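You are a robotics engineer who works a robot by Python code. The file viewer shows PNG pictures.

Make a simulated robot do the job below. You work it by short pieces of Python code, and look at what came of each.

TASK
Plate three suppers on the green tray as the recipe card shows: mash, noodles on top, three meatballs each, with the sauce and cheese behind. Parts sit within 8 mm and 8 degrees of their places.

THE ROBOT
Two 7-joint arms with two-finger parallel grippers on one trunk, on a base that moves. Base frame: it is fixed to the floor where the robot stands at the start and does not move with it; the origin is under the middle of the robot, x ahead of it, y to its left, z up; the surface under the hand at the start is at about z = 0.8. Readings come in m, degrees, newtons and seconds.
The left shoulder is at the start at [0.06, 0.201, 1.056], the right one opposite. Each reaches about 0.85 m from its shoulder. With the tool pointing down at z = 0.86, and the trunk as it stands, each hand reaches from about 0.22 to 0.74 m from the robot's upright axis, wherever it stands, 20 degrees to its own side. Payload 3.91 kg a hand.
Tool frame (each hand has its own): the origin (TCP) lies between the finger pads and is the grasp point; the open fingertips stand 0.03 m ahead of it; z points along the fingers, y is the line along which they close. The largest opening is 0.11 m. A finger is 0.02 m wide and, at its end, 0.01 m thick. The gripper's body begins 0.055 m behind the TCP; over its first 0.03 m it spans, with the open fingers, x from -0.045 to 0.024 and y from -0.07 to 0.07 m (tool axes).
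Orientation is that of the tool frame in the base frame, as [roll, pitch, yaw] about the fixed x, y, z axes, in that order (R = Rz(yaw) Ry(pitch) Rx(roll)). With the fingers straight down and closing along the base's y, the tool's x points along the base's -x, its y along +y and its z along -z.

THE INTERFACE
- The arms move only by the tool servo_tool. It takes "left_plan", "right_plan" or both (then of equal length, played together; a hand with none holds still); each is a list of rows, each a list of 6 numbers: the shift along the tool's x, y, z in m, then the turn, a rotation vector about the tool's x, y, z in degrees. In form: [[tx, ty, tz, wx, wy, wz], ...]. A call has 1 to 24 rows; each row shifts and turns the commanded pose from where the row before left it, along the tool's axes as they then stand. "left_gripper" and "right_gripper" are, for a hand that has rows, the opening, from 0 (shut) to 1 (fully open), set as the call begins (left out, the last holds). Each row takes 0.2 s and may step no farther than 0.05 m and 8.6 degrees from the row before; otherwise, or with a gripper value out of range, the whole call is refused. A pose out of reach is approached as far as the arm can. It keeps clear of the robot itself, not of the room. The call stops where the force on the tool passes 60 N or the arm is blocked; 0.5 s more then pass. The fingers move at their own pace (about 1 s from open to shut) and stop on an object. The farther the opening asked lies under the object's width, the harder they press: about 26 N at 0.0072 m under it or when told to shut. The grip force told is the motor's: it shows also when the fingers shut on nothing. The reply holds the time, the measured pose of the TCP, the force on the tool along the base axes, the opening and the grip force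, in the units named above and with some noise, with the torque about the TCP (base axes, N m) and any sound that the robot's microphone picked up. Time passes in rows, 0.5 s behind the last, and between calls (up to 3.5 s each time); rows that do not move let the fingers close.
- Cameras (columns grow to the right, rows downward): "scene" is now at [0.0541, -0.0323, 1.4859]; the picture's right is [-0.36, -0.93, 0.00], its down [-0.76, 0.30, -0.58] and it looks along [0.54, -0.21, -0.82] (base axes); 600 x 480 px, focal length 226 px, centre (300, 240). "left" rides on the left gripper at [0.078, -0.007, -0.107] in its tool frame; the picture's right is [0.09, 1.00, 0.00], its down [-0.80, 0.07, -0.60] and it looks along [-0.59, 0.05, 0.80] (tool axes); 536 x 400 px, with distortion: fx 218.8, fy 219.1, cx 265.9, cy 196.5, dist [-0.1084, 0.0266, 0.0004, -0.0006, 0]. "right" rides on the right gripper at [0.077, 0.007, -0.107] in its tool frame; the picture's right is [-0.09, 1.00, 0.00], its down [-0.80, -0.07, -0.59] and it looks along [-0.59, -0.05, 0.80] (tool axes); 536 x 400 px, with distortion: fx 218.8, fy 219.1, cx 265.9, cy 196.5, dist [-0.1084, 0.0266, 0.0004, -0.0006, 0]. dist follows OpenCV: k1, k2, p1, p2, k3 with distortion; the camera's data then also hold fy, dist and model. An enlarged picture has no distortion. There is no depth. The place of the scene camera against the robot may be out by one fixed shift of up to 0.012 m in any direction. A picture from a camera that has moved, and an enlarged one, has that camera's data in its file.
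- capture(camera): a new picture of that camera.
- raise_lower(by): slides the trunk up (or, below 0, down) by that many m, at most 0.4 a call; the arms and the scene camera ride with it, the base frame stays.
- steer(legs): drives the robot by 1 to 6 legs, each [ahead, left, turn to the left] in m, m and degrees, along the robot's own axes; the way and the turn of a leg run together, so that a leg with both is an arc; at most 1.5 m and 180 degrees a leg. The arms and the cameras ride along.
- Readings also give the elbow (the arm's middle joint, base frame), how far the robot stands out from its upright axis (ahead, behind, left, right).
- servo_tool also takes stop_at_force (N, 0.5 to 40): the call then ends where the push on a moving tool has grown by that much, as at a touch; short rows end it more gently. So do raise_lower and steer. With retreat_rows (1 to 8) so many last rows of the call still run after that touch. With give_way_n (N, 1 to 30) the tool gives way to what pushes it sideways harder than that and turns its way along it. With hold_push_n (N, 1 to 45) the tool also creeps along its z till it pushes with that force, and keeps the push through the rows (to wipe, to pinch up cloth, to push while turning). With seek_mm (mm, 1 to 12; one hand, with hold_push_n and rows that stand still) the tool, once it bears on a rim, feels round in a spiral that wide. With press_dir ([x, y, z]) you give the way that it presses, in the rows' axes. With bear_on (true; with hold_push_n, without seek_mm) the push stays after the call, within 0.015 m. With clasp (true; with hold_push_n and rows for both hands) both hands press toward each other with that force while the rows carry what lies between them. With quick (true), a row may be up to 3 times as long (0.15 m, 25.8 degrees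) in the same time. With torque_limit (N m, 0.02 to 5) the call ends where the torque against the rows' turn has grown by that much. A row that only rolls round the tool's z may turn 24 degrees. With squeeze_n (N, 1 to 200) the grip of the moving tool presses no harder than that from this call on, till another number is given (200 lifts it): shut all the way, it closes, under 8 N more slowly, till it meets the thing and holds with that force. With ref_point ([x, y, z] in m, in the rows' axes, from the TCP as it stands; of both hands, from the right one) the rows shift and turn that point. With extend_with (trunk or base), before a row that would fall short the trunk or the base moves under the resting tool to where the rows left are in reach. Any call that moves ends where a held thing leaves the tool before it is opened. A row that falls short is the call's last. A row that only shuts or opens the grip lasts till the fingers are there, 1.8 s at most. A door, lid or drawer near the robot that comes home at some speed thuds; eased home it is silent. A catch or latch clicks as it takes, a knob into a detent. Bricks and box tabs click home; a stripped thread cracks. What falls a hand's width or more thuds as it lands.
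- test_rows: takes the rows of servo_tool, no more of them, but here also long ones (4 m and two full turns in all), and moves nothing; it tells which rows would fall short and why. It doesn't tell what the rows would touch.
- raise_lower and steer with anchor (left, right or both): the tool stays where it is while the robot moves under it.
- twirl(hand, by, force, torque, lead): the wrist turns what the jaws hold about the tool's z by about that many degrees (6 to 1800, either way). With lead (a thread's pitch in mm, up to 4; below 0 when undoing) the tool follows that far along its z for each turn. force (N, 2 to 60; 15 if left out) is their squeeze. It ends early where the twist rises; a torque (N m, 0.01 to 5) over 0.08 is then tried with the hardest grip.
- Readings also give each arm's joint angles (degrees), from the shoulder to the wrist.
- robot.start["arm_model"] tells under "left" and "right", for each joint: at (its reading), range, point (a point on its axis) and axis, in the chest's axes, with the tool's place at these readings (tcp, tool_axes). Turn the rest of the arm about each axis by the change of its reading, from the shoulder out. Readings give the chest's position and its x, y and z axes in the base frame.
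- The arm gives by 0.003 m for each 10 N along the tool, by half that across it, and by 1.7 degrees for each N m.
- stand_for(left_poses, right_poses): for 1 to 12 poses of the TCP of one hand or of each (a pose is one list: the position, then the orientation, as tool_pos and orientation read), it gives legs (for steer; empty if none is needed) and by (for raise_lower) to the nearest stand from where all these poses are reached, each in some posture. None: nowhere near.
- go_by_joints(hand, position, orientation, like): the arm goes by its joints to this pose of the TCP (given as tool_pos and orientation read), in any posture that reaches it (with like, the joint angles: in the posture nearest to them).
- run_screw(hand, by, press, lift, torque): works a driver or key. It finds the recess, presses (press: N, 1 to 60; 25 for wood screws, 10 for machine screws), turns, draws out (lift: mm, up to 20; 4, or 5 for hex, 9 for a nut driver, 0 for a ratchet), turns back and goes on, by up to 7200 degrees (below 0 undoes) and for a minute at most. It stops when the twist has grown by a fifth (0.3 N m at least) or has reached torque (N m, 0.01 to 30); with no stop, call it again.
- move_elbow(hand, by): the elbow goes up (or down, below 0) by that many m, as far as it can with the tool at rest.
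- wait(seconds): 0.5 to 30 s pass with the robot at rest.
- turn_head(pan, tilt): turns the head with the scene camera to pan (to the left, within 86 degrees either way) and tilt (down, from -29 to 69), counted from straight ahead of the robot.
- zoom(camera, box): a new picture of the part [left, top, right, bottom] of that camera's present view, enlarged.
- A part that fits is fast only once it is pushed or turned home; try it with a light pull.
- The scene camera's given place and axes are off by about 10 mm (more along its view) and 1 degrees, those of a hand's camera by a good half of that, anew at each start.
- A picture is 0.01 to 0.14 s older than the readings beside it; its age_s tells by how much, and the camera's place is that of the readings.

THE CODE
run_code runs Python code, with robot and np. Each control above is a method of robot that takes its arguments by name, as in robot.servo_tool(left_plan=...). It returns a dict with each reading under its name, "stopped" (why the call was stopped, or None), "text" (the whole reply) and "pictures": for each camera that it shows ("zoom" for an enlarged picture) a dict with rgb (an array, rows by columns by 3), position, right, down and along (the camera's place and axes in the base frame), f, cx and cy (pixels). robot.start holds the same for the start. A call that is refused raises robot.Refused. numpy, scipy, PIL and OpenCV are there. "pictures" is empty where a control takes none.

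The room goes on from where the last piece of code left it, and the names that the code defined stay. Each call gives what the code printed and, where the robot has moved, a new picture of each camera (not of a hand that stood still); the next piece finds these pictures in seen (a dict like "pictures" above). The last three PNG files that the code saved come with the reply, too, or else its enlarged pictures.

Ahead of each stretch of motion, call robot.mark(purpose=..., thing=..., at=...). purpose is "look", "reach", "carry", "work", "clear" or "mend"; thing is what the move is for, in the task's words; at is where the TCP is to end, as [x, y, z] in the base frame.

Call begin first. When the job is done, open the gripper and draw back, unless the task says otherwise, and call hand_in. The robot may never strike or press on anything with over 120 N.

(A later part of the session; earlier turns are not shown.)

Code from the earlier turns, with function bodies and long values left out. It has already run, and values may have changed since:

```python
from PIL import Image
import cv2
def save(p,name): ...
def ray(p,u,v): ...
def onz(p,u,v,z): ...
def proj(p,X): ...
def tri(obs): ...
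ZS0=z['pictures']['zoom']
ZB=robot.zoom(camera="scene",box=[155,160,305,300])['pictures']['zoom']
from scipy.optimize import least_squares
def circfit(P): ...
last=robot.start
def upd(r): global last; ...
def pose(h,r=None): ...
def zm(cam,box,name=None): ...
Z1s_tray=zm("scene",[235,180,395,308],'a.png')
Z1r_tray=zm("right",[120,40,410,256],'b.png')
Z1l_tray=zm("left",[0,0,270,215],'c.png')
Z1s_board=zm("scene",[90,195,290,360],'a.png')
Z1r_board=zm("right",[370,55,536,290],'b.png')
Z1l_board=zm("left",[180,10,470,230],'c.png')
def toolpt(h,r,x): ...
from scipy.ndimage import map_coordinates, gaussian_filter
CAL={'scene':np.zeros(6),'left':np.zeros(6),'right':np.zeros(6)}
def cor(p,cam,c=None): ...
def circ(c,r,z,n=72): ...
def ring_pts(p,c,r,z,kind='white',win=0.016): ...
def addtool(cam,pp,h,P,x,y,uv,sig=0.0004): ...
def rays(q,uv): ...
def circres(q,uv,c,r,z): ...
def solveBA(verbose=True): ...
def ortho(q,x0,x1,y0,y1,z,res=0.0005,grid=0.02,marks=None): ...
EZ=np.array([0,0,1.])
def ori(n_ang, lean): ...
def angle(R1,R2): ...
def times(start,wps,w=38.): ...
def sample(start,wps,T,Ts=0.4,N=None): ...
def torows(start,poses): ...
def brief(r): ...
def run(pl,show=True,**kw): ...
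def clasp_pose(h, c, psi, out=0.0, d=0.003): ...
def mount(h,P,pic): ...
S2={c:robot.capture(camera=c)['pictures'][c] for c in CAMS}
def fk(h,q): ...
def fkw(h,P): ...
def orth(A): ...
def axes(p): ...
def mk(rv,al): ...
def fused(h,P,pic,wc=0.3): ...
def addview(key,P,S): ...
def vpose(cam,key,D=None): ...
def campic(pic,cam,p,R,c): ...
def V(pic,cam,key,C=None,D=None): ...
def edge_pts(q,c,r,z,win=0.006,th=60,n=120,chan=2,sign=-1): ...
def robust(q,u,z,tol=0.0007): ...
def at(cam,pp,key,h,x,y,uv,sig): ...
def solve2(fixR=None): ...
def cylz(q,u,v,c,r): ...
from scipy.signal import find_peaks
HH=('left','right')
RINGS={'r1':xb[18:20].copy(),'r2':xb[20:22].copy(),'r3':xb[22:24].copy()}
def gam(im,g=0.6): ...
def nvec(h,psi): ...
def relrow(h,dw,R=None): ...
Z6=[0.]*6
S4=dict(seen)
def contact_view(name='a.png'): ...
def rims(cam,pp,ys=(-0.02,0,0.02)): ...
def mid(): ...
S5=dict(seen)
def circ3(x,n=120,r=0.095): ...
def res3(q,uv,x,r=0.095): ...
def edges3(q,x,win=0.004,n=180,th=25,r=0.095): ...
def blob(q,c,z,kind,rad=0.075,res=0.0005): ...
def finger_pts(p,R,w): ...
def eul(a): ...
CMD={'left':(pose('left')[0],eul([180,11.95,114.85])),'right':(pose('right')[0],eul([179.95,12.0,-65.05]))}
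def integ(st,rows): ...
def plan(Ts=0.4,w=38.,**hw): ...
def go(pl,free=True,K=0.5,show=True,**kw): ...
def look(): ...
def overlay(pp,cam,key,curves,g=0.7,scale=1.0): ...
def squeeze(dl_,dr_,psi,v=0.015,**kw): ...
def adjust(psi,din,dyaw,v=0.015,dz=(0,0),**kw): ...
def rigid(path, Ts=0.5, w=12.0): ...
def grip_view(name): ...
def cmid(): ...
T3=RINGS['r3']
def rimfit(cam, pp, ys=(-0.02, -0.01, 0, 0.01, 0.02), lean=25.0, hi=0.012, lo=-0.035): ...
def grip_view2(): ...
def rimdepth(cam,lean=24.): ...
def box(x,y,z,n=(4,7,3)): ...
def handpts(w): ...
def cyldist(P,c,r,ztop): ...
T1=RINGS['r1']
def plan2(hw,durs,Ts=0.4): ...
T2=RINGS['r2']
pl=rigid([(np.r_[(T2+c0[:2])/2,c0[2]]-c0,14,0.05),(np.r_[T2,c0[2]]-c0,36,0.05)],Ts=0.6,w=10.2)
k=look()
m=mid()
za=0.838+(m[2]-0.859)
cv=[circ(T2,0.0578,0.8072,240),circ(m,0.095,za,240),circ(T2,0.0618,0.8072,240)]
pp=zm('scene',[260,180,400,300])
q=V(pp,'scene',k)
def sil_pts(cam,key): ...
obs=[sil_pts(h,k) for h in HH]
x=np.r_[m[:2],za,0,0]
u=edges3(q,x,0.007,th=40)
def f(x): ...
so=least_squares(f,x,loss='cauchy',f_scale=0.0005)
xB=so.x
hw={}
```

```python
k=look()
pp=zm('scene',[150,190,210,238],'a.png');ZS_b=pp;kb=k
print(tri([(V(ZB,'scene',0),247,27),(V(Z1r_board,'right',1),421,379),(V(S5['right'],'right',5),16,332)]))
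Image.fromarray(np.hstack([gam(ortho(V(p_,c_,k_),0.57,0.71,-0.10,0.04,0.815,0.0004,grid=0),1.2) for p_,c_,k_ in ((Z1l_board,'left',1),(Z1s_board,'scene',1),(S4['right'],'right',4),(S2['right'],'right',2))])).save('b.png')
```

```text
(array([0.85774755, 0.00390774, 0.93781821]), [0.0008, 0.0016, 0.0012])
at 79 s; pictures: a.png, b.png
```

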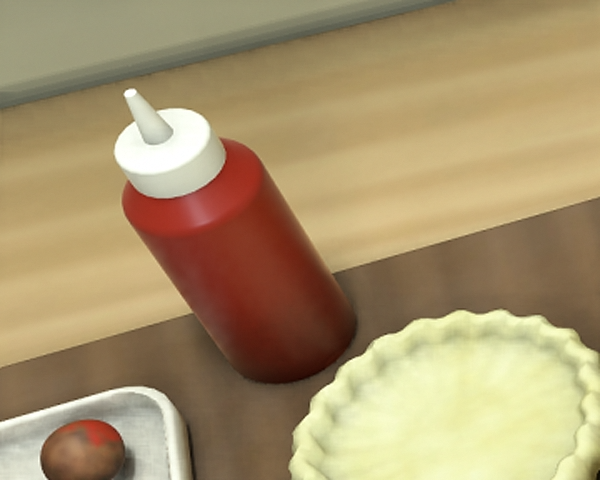

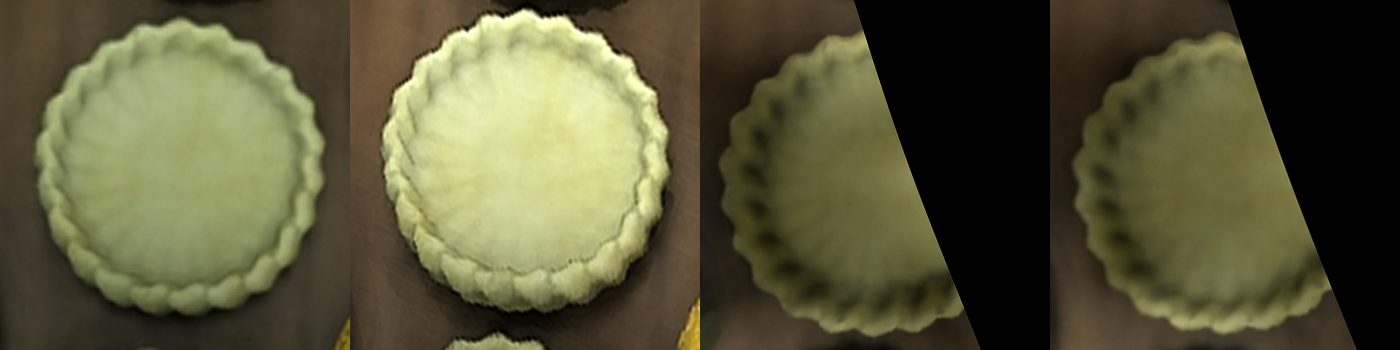

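```python
M=[np.array(a) for a in ((0.5105,-0.0207),(0.6375,-0.0318),(0.7642,-0.0433))]
hw={}
for h in HH:
    p,R=CMD[h];n=nvec(h,36);p1=p+0.0145*n
    hw[h]=[(p1,R,0),(p1+0.04*EZ+0.012*n,R,0)]
hw['left']+=[([0.56,-0.25,0.95],ori(152,12),0),([*M[2],0.905],ori(180,0),0)]
hw['right']+=[([0.54,-0.58,0.95],ori(-105,12),0),([0.50,-0.53,0.97],ori(-160,0),0)]
pl=plan2(hw,[0.6,0.5,1.45,1.6]);print(len(pl['left_plan']),robot.test_rows(**pl)['text'])
robot.mark(purpose="reach",thing="far mash",at=[*map(float,M[2]),0.905])
r=go(pl)
```

```text
23 every row is in reach
t=83.8 stopped=None
 left [0.7634, -0.0442, 0.9057] [179.9, 0.0, -179.8] F[0.4, 0.3, -0.4] w0.0551 g0.0 j[-20.6, 71.0, -39.5, 42.6, 17.7, 74.1, 6.7]
 right [0.4982, -0.5298, 0.9686] [180.0, -0.1, -160.0] F[-0.5, 0.5, -0.2] w0.0547 g0.0 j[22.6, 23.3, 6.7, 93.1, -25.5, 60.3, -31.3] | chest [0.0931, -0.1, 1.0557] left joints allow a turn about the tool's z of: [190.0, -170.0] right joints allow a turn about the tool's z of: [270.0, -150.0]
   left read-cmd mm [-0.8 -0.9  0.7] deg 0.22 torque [-0.02, -0.01, -0.02]
   right read-cmd mm [-1.8  0.2 -1.4] deg 0.1 torque [0.01, -0.03, -0.01]
at 84 s; pictures: scene, right, left
```

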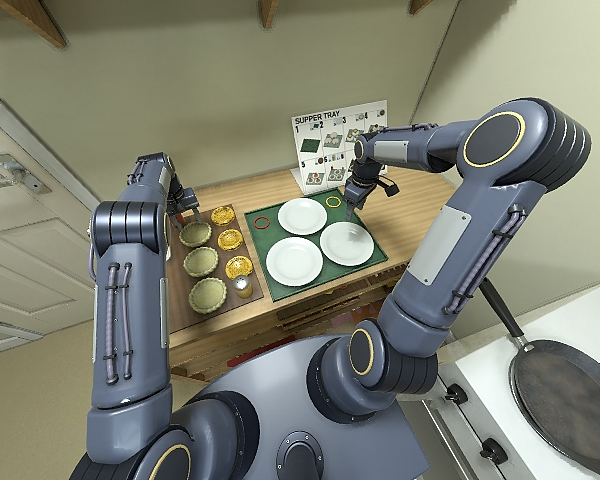

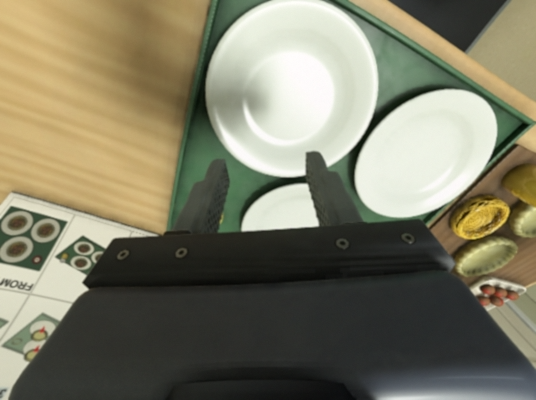

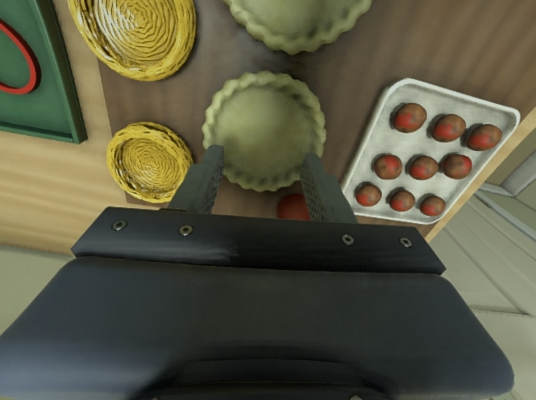

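```python
k=look();kM=k
ZT=zm('scene',[235,180,395,308]);q=V(ZT,'scene',k)
PLT={}
for n,c in RINGS.items():
    u=edges3(q,np.r_[c,0.8265,0,0],0.006,th=40);so=least_squares(lambda x:res3(q,u,np.r_[x,0.8265,0,0]),c,loss='cauchy',f_scale=0.0004)
    s2=least_squares(lambda x:res3(q,u,x),np.r_[so.x,0.8265,0,0],loss='cauchy',f_scale=0.0004)
    PLT[n]=so.x;print(n,so.x.round(4),((so.x-c)*1000).round(1),len(u),s2.x[:3].round(4),np.degrees(s2.x[3:]).round(1))
Zr=zm('right',[195,0,505,230]);q=V(Zr,'right',k)
for n in ('r1','r2'):
    c=RINGS[n];u=edges3(q,np.r_[c,0.8265,0,0],0.006,th=40);so=least_squares(lambda x:res3(q,u,np.r_[x,0.8265,0,0]),c,loss='cauchy',f_scale=0.0004)
    s2=least_squares(lambda x:res3(q,u,x),np.r_[so.x,0.8265,0,0],loss='cauchy',f_scale=0.0004)
    print(n,((so.x-c)*1000).round(1),len(u),s2.x[:3].round(4),np.degrees(s2.x[3:]).round(1))
ZM=zm('left',[185,62,345,200],'a.png');ZN=zm('left',[90,112,215,210],'b.png');ZMs=zm('scene',[172,212,252,276],'c.png');ZBalls=zm('left',[335,70,530,230])
```

```text
r1 [ 0.4951 -0.3088] [-0.8 -3.4] 180 [ 0.4961 -0.3093  0.8247] [-0.1 -0. ]
r2 [ 0.4721 -0.5056] [ 0.7 -2.4] 150 [ 0.4727 -0.5063  0.8251] [-0.1 -0. ]
r3 [ 0.6582 -0.4286] [ 0.5 -2.7] 180 [ 0.6601 -0.4296  0.824 ] [-0.1 -0.2]
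r1 [-1.1 -5.5] 112 [ 0.4953 -0.3104  0.8242] [-0.8  0. ]
r2 [ 0.1 -3. ] 74 [ 0.4722 -0.5069  0.8234] [-0.3 -0.7]
at 84 s; pictures: a.png, b.png, c.png
```

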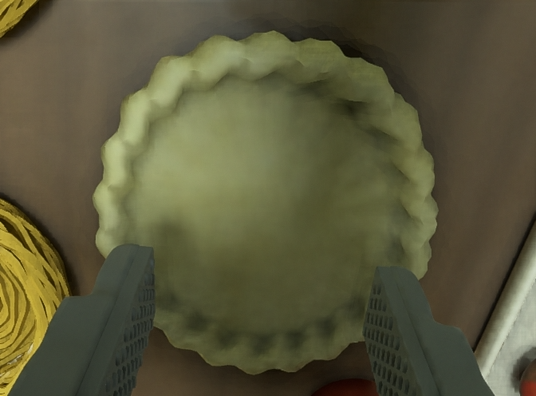

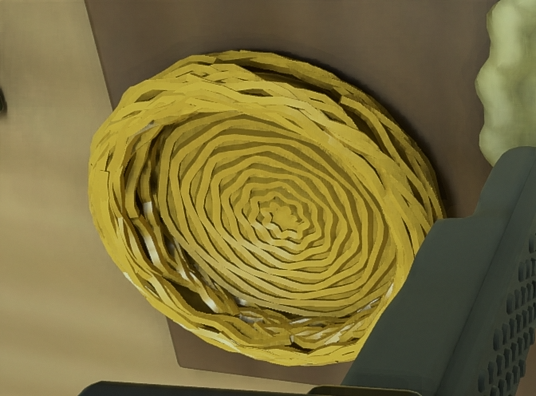

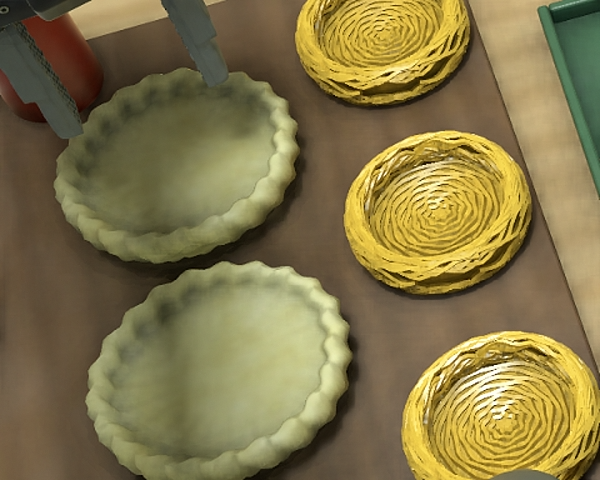

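```python
def smallring(q,c,kind,z=0.811,r=0.0285):
    u=ring_pts(q,c,r,z,kind,win=0.012)
    if len(u)<10: return None
    so=least_squares(lambda x:circres(q,u,x[:2],x[2],z),[c[0],c[1],r],loss='cauchy',f_scale=0.0005);return so.x.round(4),len(u)
for nm,q in (('scene1',V(Z1s_tray,'scene',1)),('scene0',V(ZS0,'scene',0)),('right1',V(Z1r_tray,'right',1)),('left1',V(Z1l_tray,'left',1)),('right5',V(S5['right'],'right',5)),('now',V(ZT,'scene',kM))):
    print(nm,smallring(q,(0.716,-0.276),'red'),smallring(q,(0.678,-0.586),'yellow'))
Zm2=zm('scene',[176,217,216,251])
cv=[circ(M[2],0.046,0.815,90),circ(M[2],0.052,0.826,90),circ(M[2],0.054,0.805,90)]
Image.fromarray(np.hstack([overlay(ZM,'left',kM,cv,1,1.6)[:630],overlay(Zm2,'scene',kM,cv,1.3,1.35)[:630]])).save('a.png')
```

```text
scene1 (array([ 0.7111, -0.2766,  0.0276]), 53) None
scene0 (array([ 0.711 , -0.2761,  0.0276]), 51) (array([ 0.6895, -0.5585,  0.0557]), 10)
right1 (array([ 0.7114, -0.2777,  0.0275]), 41) (array([ 0.6737, -0.5827,  0.0275]), 31)
left1 None (array([ 0.6742, -0.5813,  0.0276]), 39)
right5 (array([ 0.7127, -0.2782,  0.0273]), 60) None
now (array([ 0.7112, -0.2781,  0.0276]), 58) (array([ 0.675 , -0.5841,  0.0277]), 59)
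at 84 s; pictures: a.png
```

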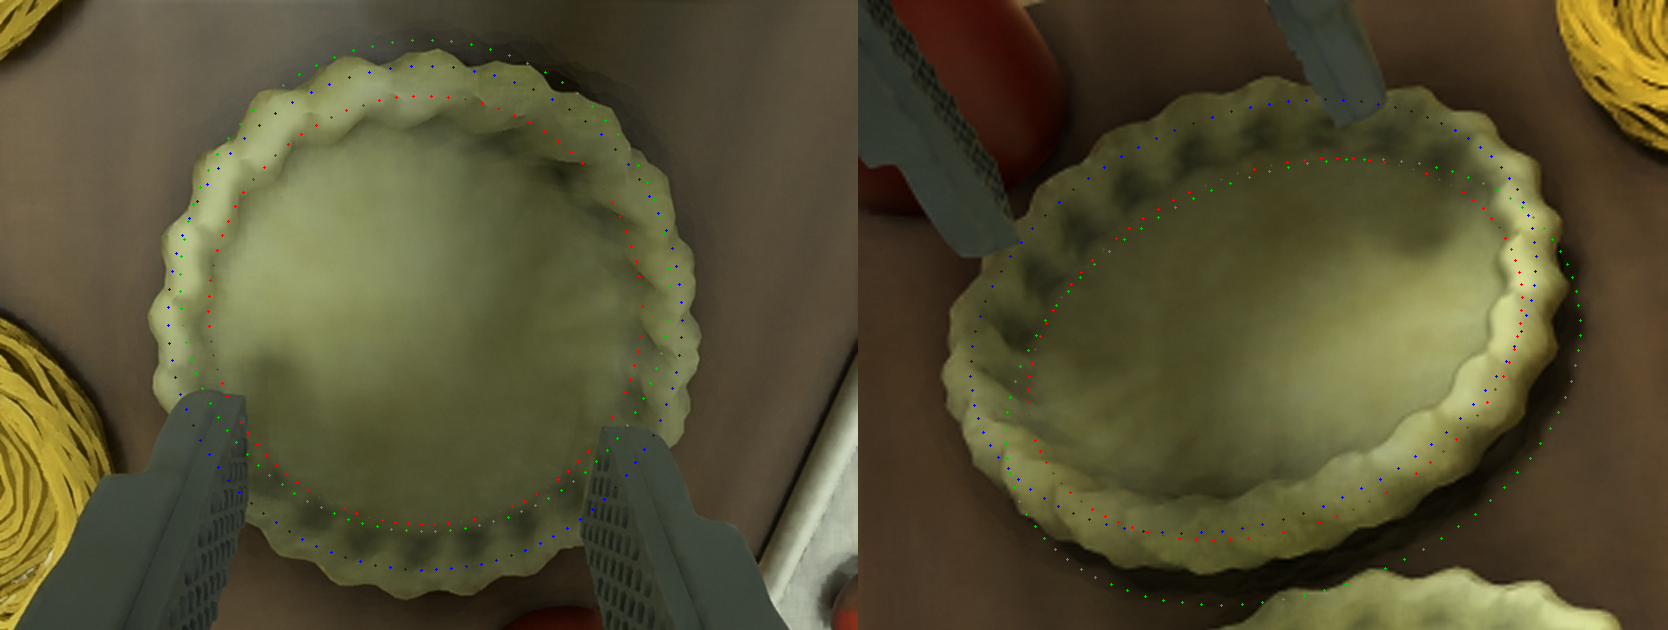

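```python
M[2]=np.array([0.7652,-0.0435])
R=ori(180,0)
robot.mark(purpose="reach",thing="far mash",at=[*map(float,M[2]),0.847])
r=go(plan(Ts=0.2,left=[([*M[2],0.853],R,0.07)]),show=False)
r=go(plan(Ts=0.2,left=[([*M[2],0.839],R,0.008)]),stop_at_force=2.5)
k=look();print(vpose('left',k)[0])
Image.fromarray(overlay(zm('left',[165,85,365,235]),'left',k,[circ(M[2],0.046,0.815,90),circ(M[2],0.052,0.826,90)],0.8,1.5)).save('a.png')
```

```text
t=86.2 stopped=stopped in row 3 (left hand): the force on the tool changed by as much as was asked; the commanded pose now lies on the row's line, as far along as the tool got
 left [0.7653, -0.0442, 0.8533] [179.9, 0.0, -179.9] F[0.2, 0.1, 0.4] w0.0553 g0.1 j[-18.5, 75.3, -38.1, 43.0, 17.9, 68.9, 6.4]
 right [0.4984, -0.5297, 0.9683] [-180.0, 0.0, -159.8] F[0.0, 0.3, -0.3] w0.0547 g0.0 j[22.6, 23.3, 6.7, 93.1, -25.4, 60.2, -31.3] | chest [0.093, -0.1, 1.0557] left joints allow a turn about the tool's z of: [190.0, -170.0] stopped in row 3 (left hand): the force on the tool changed by as much as was asked; the commanded pose now lies on the row's line, as far along as the tool got
   left read-cmd mm [ 0.1 -0.7 14.3] deg 0.14 torque [0.01, 0.03, 0.0]
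[ 0.76528978 -0.04411347  0.85368835]
at 86 s; pictures: scene, left, a.png
```

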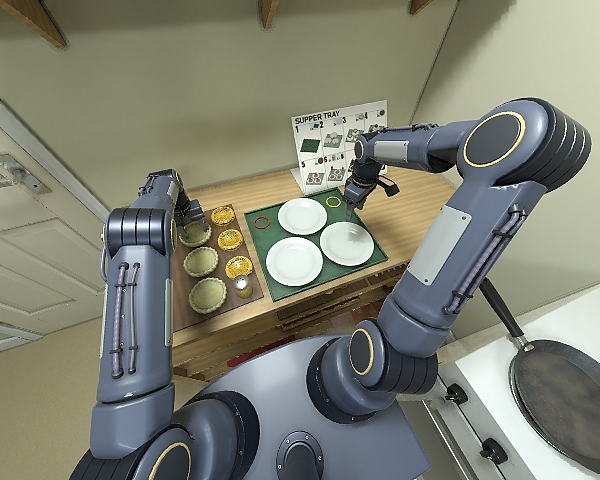

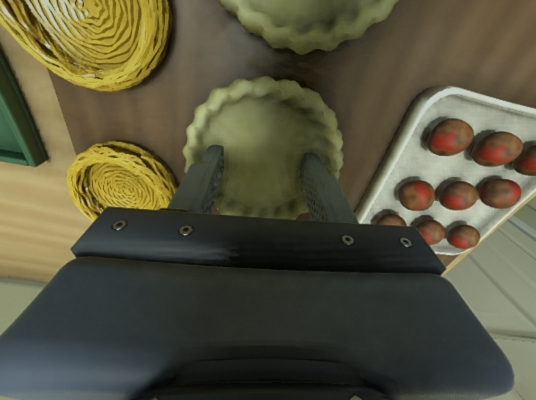

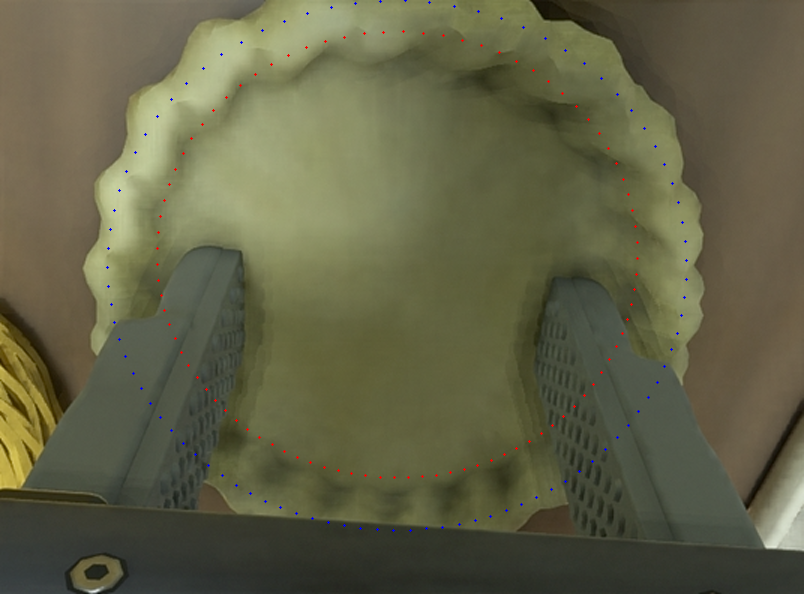

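```python
r=go({'left_plan':[Z6]*4},free=False,left_gripper=0.082/0.11)
k=look()
Image.fromarray(overlay(zm('left',[165,85,365,235]),'left',k,[circ(M[2],0.046,0.823,90),circ(M[2],0.051,0.828,90)],0.8,1.5)).save('a.png')
```

```text
t=92.1 stopped=None
 left [0.7663, -0.042, 0.8545] [179.9, -0.1, -179.8] F[0.0, 0.3, 0.8] w0.0722 g0.0 j[-18.4, 75.4, -38.1, 42.7, 17.9, 69.1, 6.4]
 right [0.4983, -0.5296, 0.9683] [-180.0, 0.0, -159.8] F[0.6, 0.7, -0.3] w0.0547 g0.1 j[22.6, 23.3, 6.7, 93.1, -25.4, 60.2, -31.3] | chest [0.0931, -0.1, 1.0557] left joints allow a turn about the tool's z of: [190.0, -170.0]
   left read-cmd mm [1.  2.2 1.2] deg 0.24 torque [0.03, 0.01, 0.03]
at 92 s; pictures: scene, left, a.png
```

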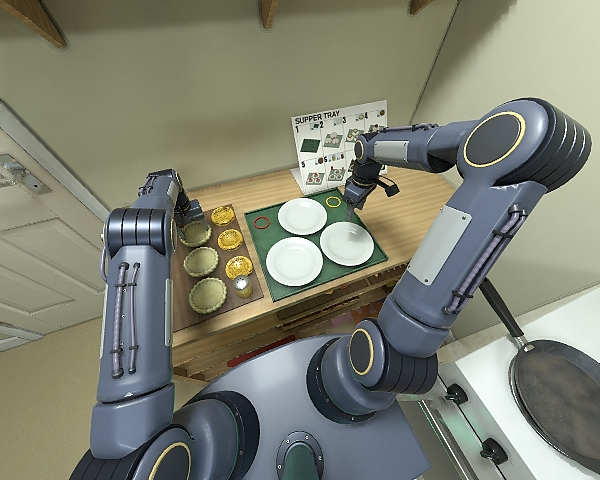

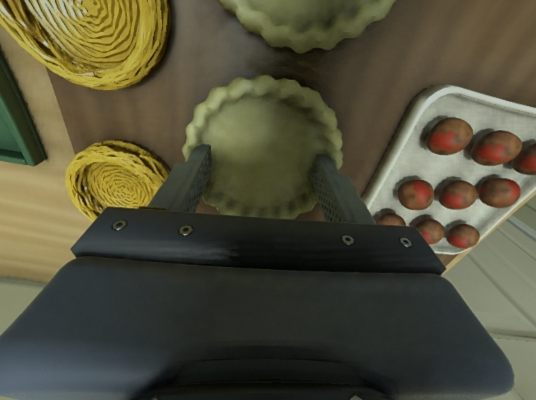

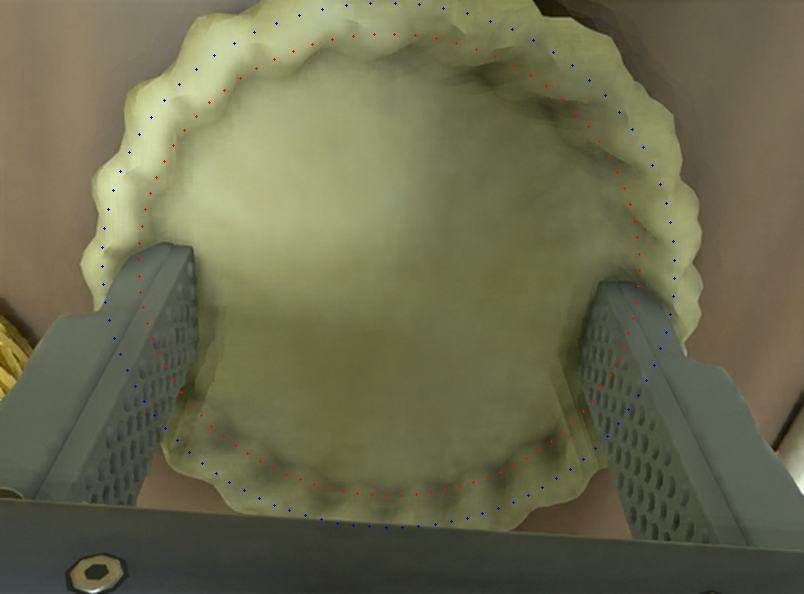

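```python
a0=zm('left',[165,70,365,220])['rgb']
robot.mark(purpose="carry",thing="far mash",at=[*map(float,RINGS['r1']),0.857])
p,R=CMD['left']
r=go(plan(left=[(p+0.035*EZ,R,0.04)]))
a1=zm('left',[165,70,365,220])['rgb'];Image.fromarray(np.hstack([a0,a1])).save('a.png');zm('scene',[165,200,245,264],'b.png');
```

```text
t=95.9 stopped=None
 left [0.7651, -0.042, 0.8904] [179.9, -0.1, -179.9] F[-0.4, -0.1, -1.9] w0.0727 g0.1 j[-19.6, 72.2, -38.3, 42.6, 16.9, 72.6, 6.7]
 right [0.4984, -0.5296, 0.9683] [-180.0, 0.0, -159.8] F[-0.4, -0.4, -0.3] w0.0547 g0.1 j[22.6, 23.3, 6.7, 93.1, -25.4, 60.2, -31.3] | chest [0.0932, -0.1, 1.0557] left joints allow a turn about the tool's z of: [190.0, -170.0]
   left read-cmd mm [-0.2  2.2  2.1] deg 0.17 torque [0.04, -0.01, 0.0]
at 96 s; pictures: scene, left, a.png, b.png
```

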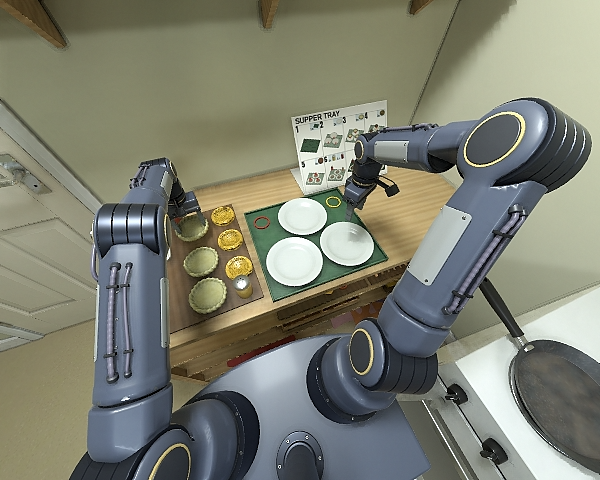

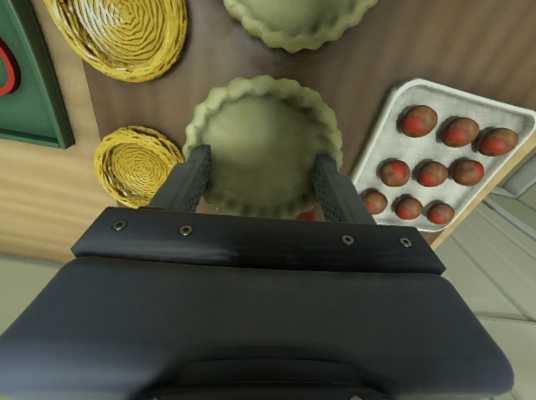

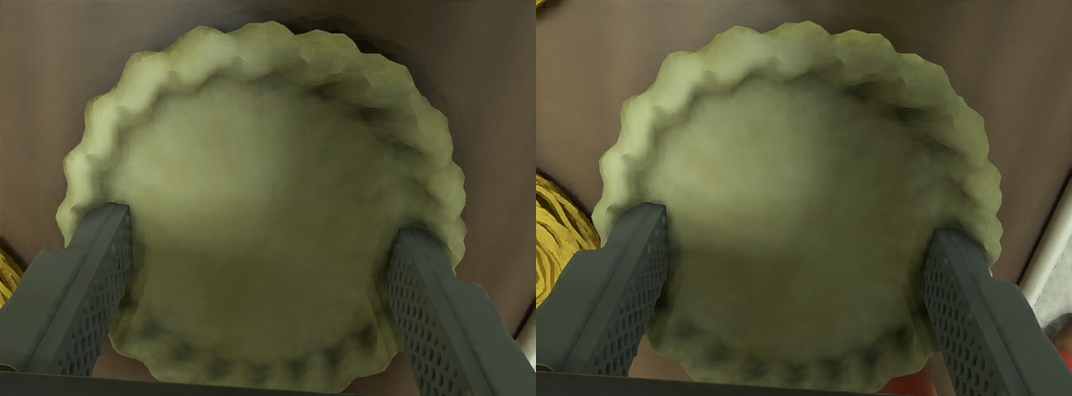

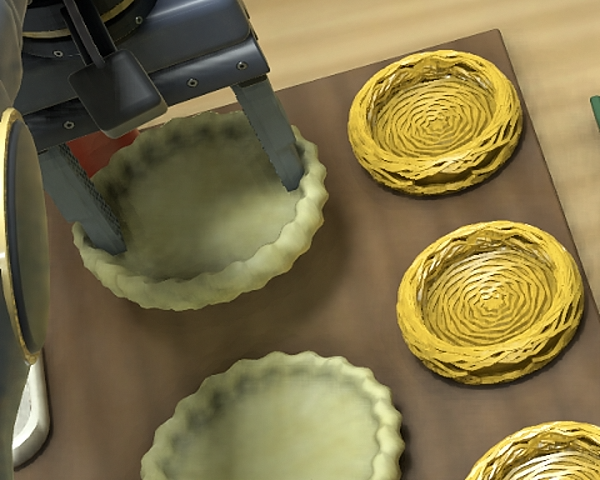

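```python
def toolcam(pp,cam): return campic(pp,cam,np.zeros(3),np.eye(3),CAL[cam])
def held_centre(cam,kind,zt,r0,show=None):
    # middle of the held round thing in the tool frame, from its outline on the near side
    pp=zm(cam,[155,55,385,228]);q=toolcam(pp,cam);im=gaussian_filter(pp['rgb'].astype(float),(0.8,0.8,0))
    g=(im[...,1]-0.5*im[...,0]-0.5*im[...,2])/(im.sum(2)+30) if kind=='mash' else (im[...,0]+im[...,1]-2*im[...,2])/(im.sum(2)+30)
    P=[]
    for t in np.radians(np.arange(-82,83,1.5)):
        rr=np.linspace(r0-0.008,r0+0.008,81);X=np.stack([rr*np.cos(t),rr*np.sin(t),np.full(81,zt)],1);uv=proj(q,X)
        if uv.min()<1: continue
        v=np.gradient(map_coordinates(g,[uv[:,1],uv[:,0]],order=1));P.append(X[np.argmin(v)])
    P=np.array(P);so=least_squares(lambda x:np.linalg.norm(P[:,:2]-x[:2],axis=1)-x[2],[0,0,r0],loss='cauchy',f_scale=0.001)
    if show:
        o=pp['rgb'].copy()
        for a,b in proj(q,P): cv2.circle(o,(int(a),int(b)),1,(255,0,0),-1)
        for a,b in proj(q,circ(so.x[:2],so.x[2],zt)): cv2.circle(o,(int(a),int(b)),1,(0,0,255),-1)
        Image.fromarray(o).save(show)
    return so.x
hc=held_centre('left','mash',0.029,0.055,'a.png');print(hc.round(4))
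PLT={'r1':np.array([0.4953,-0.3072]),'r2':np.array([0.4720,-0.5040]),'r3':np.array([0.6582,-0.4270])}
R=ori(170,0);off=(R@np.r_[hc[:2],0])[:2] if np.linalg.norm(hc[:2])<0.004 else np.zeros(2)
t=PLT['r1']-off;p=CMD['left'][0]
pl=plan(left=[([p[0]-0.015,p[1]-0.015,0.905],ori(180,0),0.12),([*t,0.905],R,0.16),([*t,0.868],R,0.07)],Ts=0.5)
print(len(pl['left_plan']),off)
r=go(pl)
k=look()
Image.fromarray(overlay(zm('left',[115,0,415,228]),'left',k,[circ(PLT['r1'],0.095,0.8255,120)],1,1.5)).save('b.png')
```

```text
[0.0009 0.0003 0.0553]
18 [-0.00086728  0.00045458]
t=102.3 stopped=None
 left [0.4952, -0.3076, 0.8659] [179.9, 0.3, 170.1] F[0.0, 0.3, -1.2] w0.0727 g0.0 j[-62.2, 70.7, -32.3, 76.4, 20.4, 53.5, 28.6]
 right [0.4983, -0.5298, 0.9683] [-180.0, 0.0, -159.8] F[0.0, -0.3, 0.9] w0.0547 g0.0 j[22.5, 23.4, 6.7, 93.0, -25.5, 60.3, -31.2] | chest [0.0925, -0.1021, 1.0559] left joints allow a turn about the tool's z of: [240.0, -160.0]
   left read-cmd mm [-1.   0.1 -2.1] deg 0.33 torque [0.01, -0.02, 0.01]
at 102 s; pictures: scene, left, a.png, b.png
```

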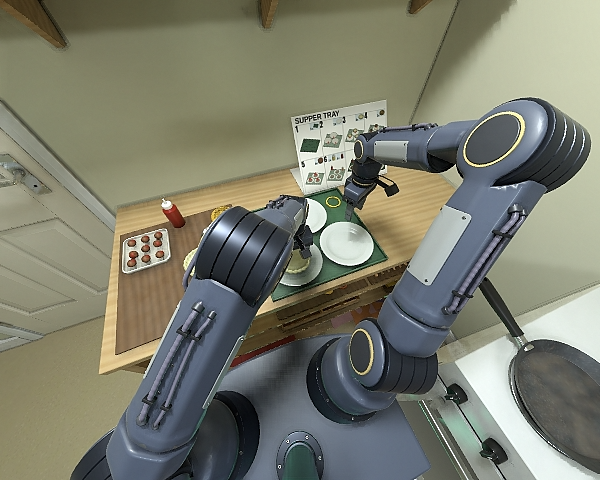

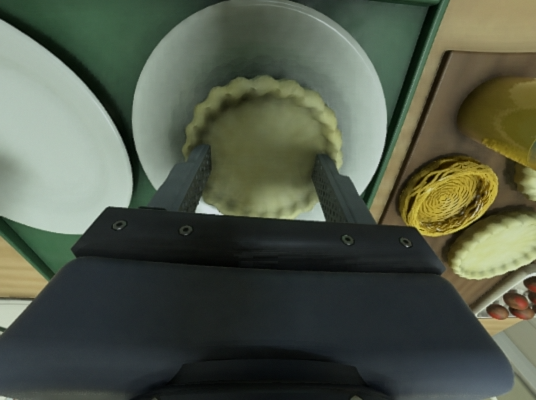

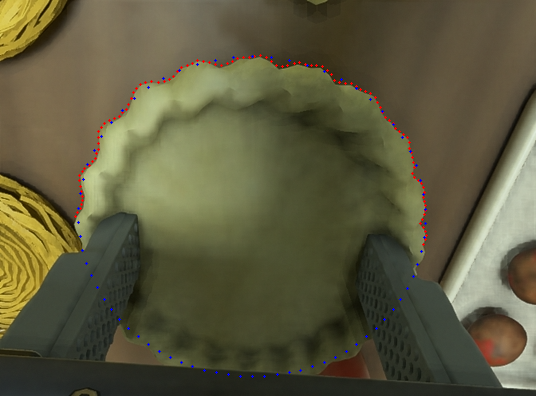

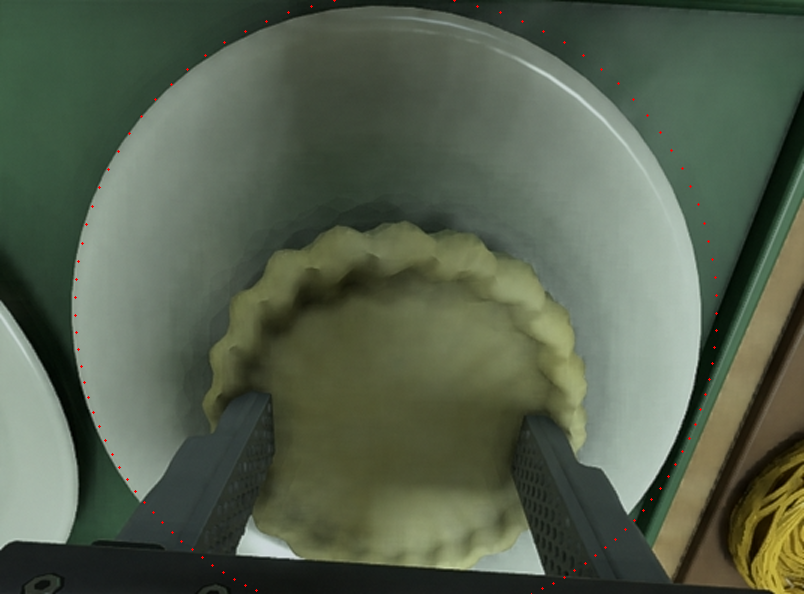

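```python
def plate_rel(cam,key,c,z=0.8255,show=None):
    # fits the plate's rim (radius known, level) in this hand's picture; gives its middle in that view's world
    pp=zm(cam,[105,0,425,236]);q=V(pp,cam,key);im=gaussian_filter(pp['rgb'].astype(float),(0.8,0.8,0));g=im[...,0]-0.6*np.abs(im[...,1]-im[...,0])*2
    x=np.r_[c,z]
    for win in (0.008,0.003):
        U=[]
        for P in circ(x[:2],0.095,x[2],180):
            e=(P-x)/0.095;uv=proj(q,P+np.outer(np.linspace(-win,win,61),e))
            if uv.min()<1 or uv[:,0].max()>534 or uv[:,1].max()>345: continue
            v=map_coordinates(g,[uv[:,1],uv[:,0]],order=1);j=np.argmin(np.gradient(v)[4:-4])+4
            if v[max(j-8,0)]-v[min(j+8,60)]>25 and v[max(j-8,0)]>60: U.append(uv[j])
        U=np.array(U);so=least_squares(lambda y:circres(q,U,y[:2],0.095,y[2]),x,loss='cauchy',f_scale=0.0003,x_scale=0.001);x=so.x
    if show: Image.fromarray(overlay(pp,cam,key,[circ(x[:2],0.095,x[2],120)],1,1.3)).save(show)
    return x,len(U),float(np.median(np.abs(so.fun)))
x,n_,e=plate_rel('left',k,PLT['r1'],show='a.png');pv,Rv=vpose('left',k)
d=x[:2]-(pv+Rv@np.r_[hc[:2],0.029])[:2];print(x.round(4),n_,e,pv.round(4),'shift',d.round(4),'tcp over rim',pv[2]-x[2])
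p,R=CMD['left']
dz=(0.8565-0.8255)-(pv[2]-x[2])-0.0015
assert np.linalg.norm(d)<0.007 and -0.02<dz<-0.006
r=go(plan(Ts=0.3,left=[(p+np.r_[d,dz*0.4],R,0.025),(p+np.r_[d,dz],R,0.015)]),free=False)
```

```text
[ 0.4963 -0.3101  0.823 ] 101 6.385471518431662e-05 [ 0.4955 -0.3074  0.866 ] shift [ 0.0015 -0.0031] tcp over rim 0.04303579306690486
t=106.0 stopped=None
 left [0.4972, -0.3102, 0.857] [179.9, 0.1, 170.2] F[-2.2, 1.6, 6.3] w0.0727 g0.2 j[-61.5, 72.3, -31.8, 75.2, 20.6, 53.3, 28.7]
 right [0.498, -0.5295, 0.9685] [-180.0, 0.1, -159.8] F[-0.7, -1.2, 0.4] w0.0547 g0.2 j[22.5, 23.4, 6.7, 93.0, -25.5, 60.3, -31.2] | chest [0.0921, -0.1017, 1.0561] left joints allow a turn about the tool's z of: [240.0, -160.0]
   left read-cmd mm [0.  0.6 3.6] deg 0.18 torque [0.08, 0.08, 0.0]
at 106 s; pictures: scene, left, a.png
```

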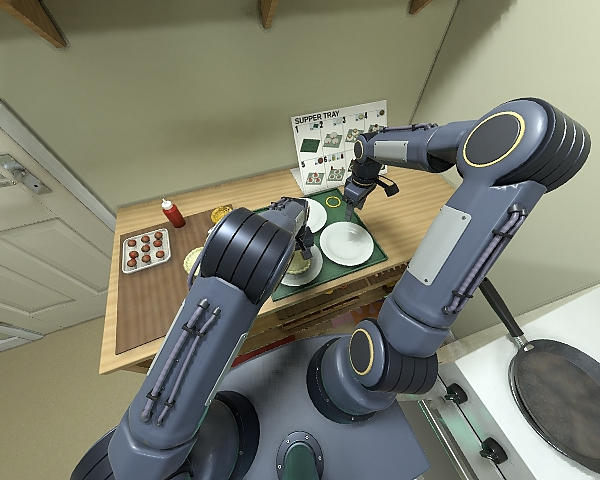

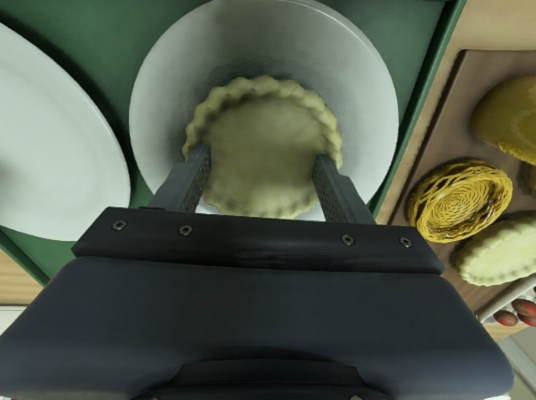

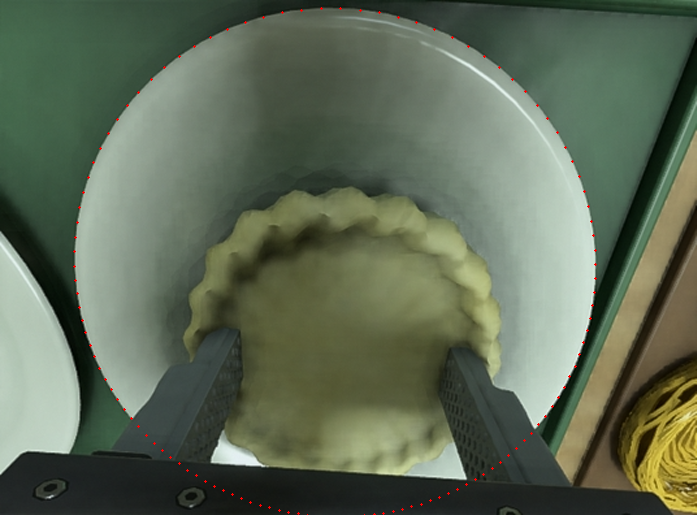

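```python
def withgrip(pl): return {k_:[Z6]+v for k_,v in pl.items()}
p,R=CMD['left'];RR=ori(200,0);pr=CMD['right'][0]
hw={'left':[(p+0.06*EZ,R,0),([0.58,-0.04,0.95],ori(180,8),0),([0.67,0.16,0.95],ori(186,15),0),([0.68,0.17,0.95],ori(186,16),0),([0.68,0.17,0.95],ori(186,16),0)],
    'right':[(pr,RR,0),([0.505,-0.30,0.965],RR,0),([0.51,-0.06,0.94],RR,0),([*M[0],0.90],RR,0),([*M[0],0.862],RR,0)]}
pl=withgrip(plan2(hw,[0.5,1.2,1.2,0.5,0.6]));print(len(pl['left_plan']),robot.test_rows(**pl)['text'])
robot.mark(purpose="reach",thing="near mash",at=[*map(float,M[0]),0.852])
r=go(pl,left_gripper=0.5)
k=look()
Image.fromarray(overlay(zm('right',[165,70,375,230]),'right',k,[circ(M[0],0.046,0.823,90),circ(M[0],0.055,0.825,90)],0.8,1.3)).save('a.png')
zm('scene',[235,180,395,308],'b.png');
```

```text
23 every row is in reach
t=114.6 stopped=None
 left [0.6809, 0.1697, 0.9482] [-179.6, 16.1, -174.0] F[-0.7, 0.2, 0.7] w0.0554 g0.1 j[-18.1, 38.6, -44.1, 89.3, 12.5, 38.7, -12.1]
 right [0.5108, -0.0206, 0.8603] [-179.9, 0.0, -159.8] F[-0.1, 0.6, -0.2] w0.0547 g0.1 j[-34.5, 62.6, 11.4, 85.6, -33.1, 51.3, 39.4] | chest [0.0919, -0.0993, 1.057] left joints allow a turn about the tool's z of: [200.0, -210.0] right joints allow a turn about the tool's z of: [190.0, -230.0]
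   left read-cmd mm [ 0.9 -0.3 -1.8] deg 0.41 torque [0.0, -0.02, -0.03]
   right read-cmd mm [ 0.3  0.1 -1.7] deg 0.22 torque [-0.01, 0.0, 0.0]
at 115 s; pictures: scene, right, left, a.png, b.png
```

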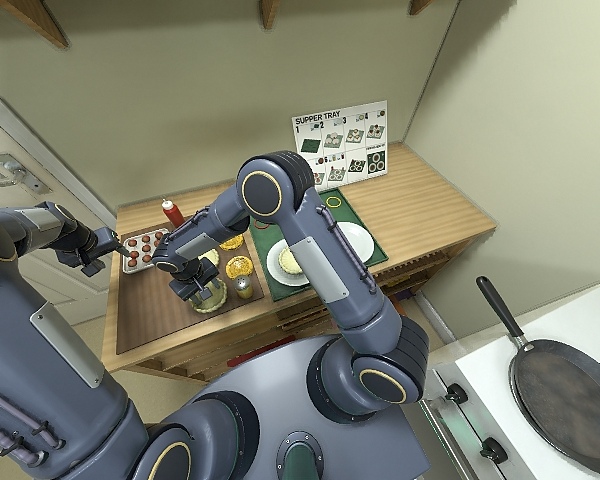

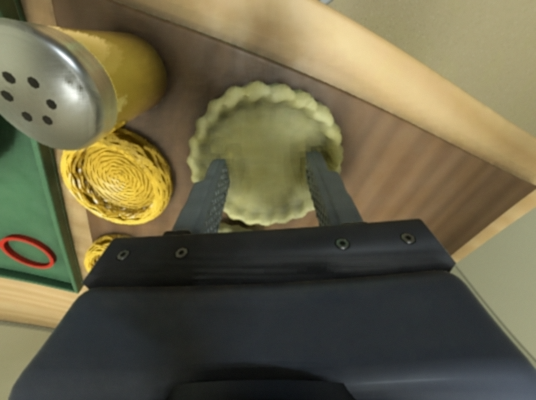

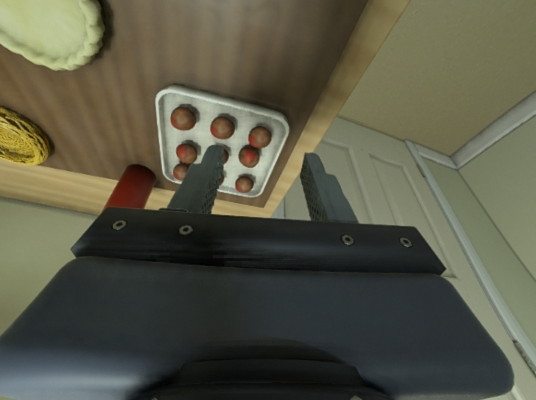

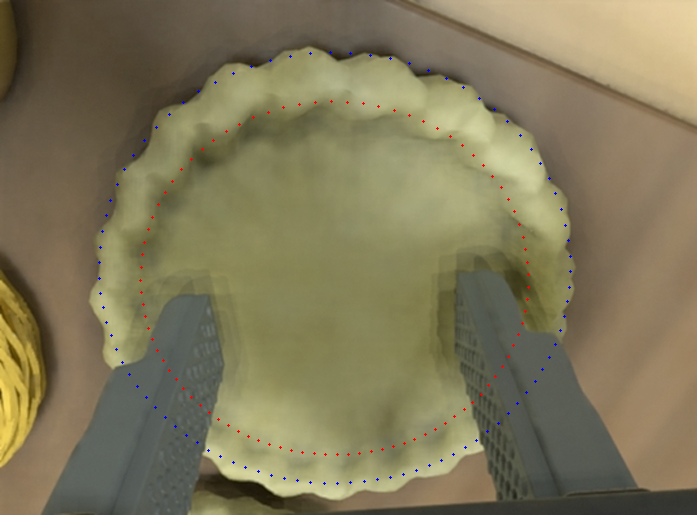

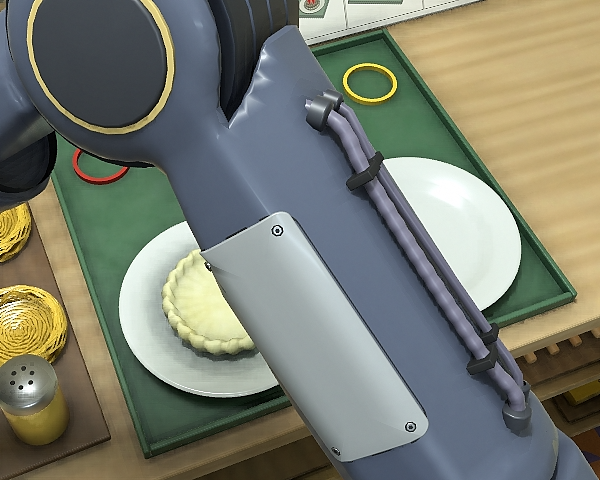

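```python
p,R=CMD['right']
r=go(plan(Ts=0.2,right=[(p+np.array([0.0005,0,-0.0095]),R,0.018)]),free=False)
assert r['right_ft_force'][2]<12
if r['right_ft_force'][2]<1.0:
    p,R=CMD['right'];r=go(plan(Ts=0.2,right=[(p-0.002*EZ,R,0.01)]),free=False)
robot.mark(purpose="carry",thing="near mash",at=[*map(float,PLT['r2']),0.857])
p,R=CMD['right']
r=go(withgrip(plan(right=[(p+0.035*EZ,R,0.06)])),right_gripper=0.082/0.11)
hc=held_centre('right','mash',0.029,0.055,'a.png');print(hc.round(4))
```

```text
t=115.5 stopped=None
 left [0.6805, 0.1696, 0.9485] [-179.7, 16.1, -174.0] F[0.4, -0.6, -0.3] w0.0554 g0.1 j[-18.1, 38.7, -44.0, 89.3, 12.5, 38.7, -12.1]
 right [0.5108, -0.0206, 0.8541] [-180.0, 0.1, -159.8] F[-1.3, -2.8, 9.4] w0.0546 g0.1 j[-34.5, 63.3, 11.1, 85.6, -33.3, 50.4, 39.5] | chest [0.0916, -0.0979, 1.0581] right joints allow a turn about the tool's z of: [190.0, -230.0]
   right read-cmd mm [-0.4  0.   2.5] deg 0.17 torque [0.02, 0.11, 0.08]
t=122.4 stopped=None
 left [0.6805, 0.1693, 0.9485] [-179.6, 16.1, -174.0] F[0.4, 0.1, 0.1] w0.0554 g0.1 j[-18.3, 38.6, -44.1, 89.5, 12.5, 38.7, -12.0]
 right [0.51, -0.0198, 0.8864] [-179.9, -0.2, -160.0] F[0.5, -0.9, -2.6] w0.0728 g0.0 j[-35.0, 60.0, 12.2, 85.2, -31.7, 54.4, 38.6] | chest [0.0938, -0.0981, 1.0571] right joints allow a turn about the tool's z of: [190.0, -230.0]
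   right read-cmd mm [-1.2  0.8 -0.2] deg 0.22 torque [-0.01, -0.01, 0.01]
[0.0003 0.0004 0.0556]
at 122 s; pictures: scene, right, a.png
```

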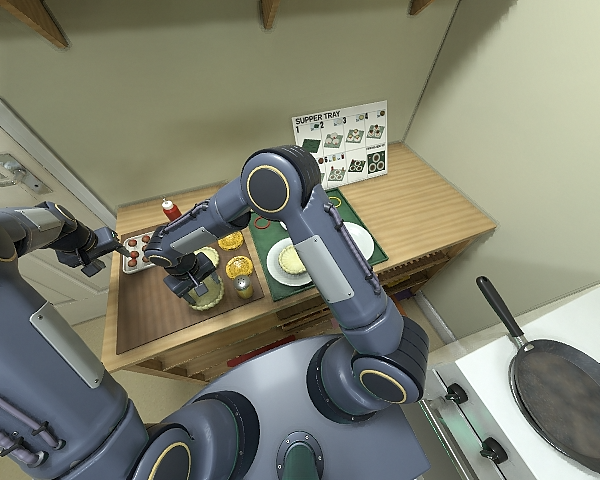

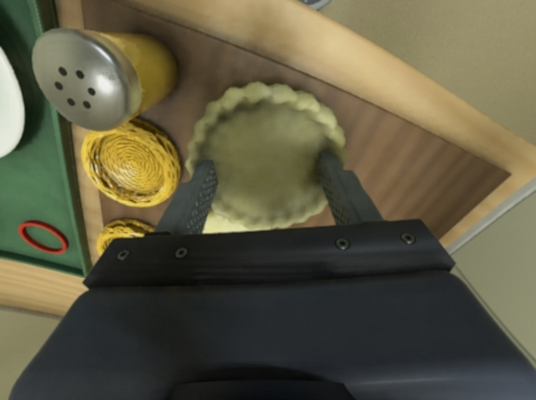

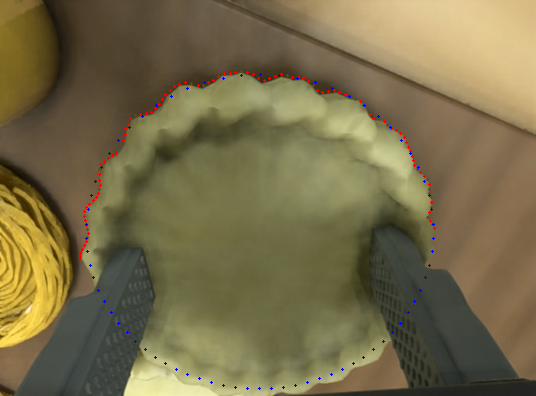

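```python
PLT={'r1':np.array([0.496,-0.3095]),'r2':np.array([0.4724,-0.5060]),'r3':np.array([0.659,-0.4287])}
R=ori(190,0);t=PLT['r2']
pl=plan(right=[([0.585,-0.06,0.912],ori(200,0),0.15),([0.585,-0.20,0.912],ori(198,0),0.18),([*t,0.905],R,0.18),([*t,0.869],R,0.07)],Ts=0.5)
print(len(pl['right_plan']))
r=go(pl)
k=look()
hc=held_centre('right','mash',0.029,0.055)
x,n_,e=plate_rel('right',k,t,show='a.png');pv,Rv=vpose('right',k)
d=x[:2]-(pv+Rv@np.r_[hc[:2],0.029])[:2];print(hc.round(4),x.round(4),n_,e,pv.round(4),'shift',d.round(4),'tcp over rim',pv[2]-x[2])
```

```text
21
t=129.0 stopped=None
 left [0.6808, 0.1692, 0.9491] [-179.7, 16.1, -174.1] F[-0.6, -0.4, -0.1] w0.0554 g0.1 j[-18.2, 38.6, -44.1, 89.4, 12.5, 38.7, -12.0]
 right [0.4733, -0.5071, 0.8691] [-180.0, 0.1, -169.8] F[-0.5, -0.1, -2.0] w0.0728 g0.2 j[23.1, 30.6, 2.4, 104.7, -31.0, 41.2, -15.1] | chest [0.0923, -0.0999, 1.0566] right joints allow a turn about the tool's z of: [260.0, -180.0]
   right read-cmd mm [ 0.9 -1.1  0.1] deg 0.22 torque [0.0, 0.01, 0.02]
[-0.0001  0.0003  0.0557] [ 0.4734 -0.507   0.8255] 114 5.658043399386914e-05 [ 0.4727 -0.5067  0.8687] shift [ 0.0006 -0.0006] tcp over rim 0.04313378953135982
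at 129 s; pictures: scene, right, a.png
```

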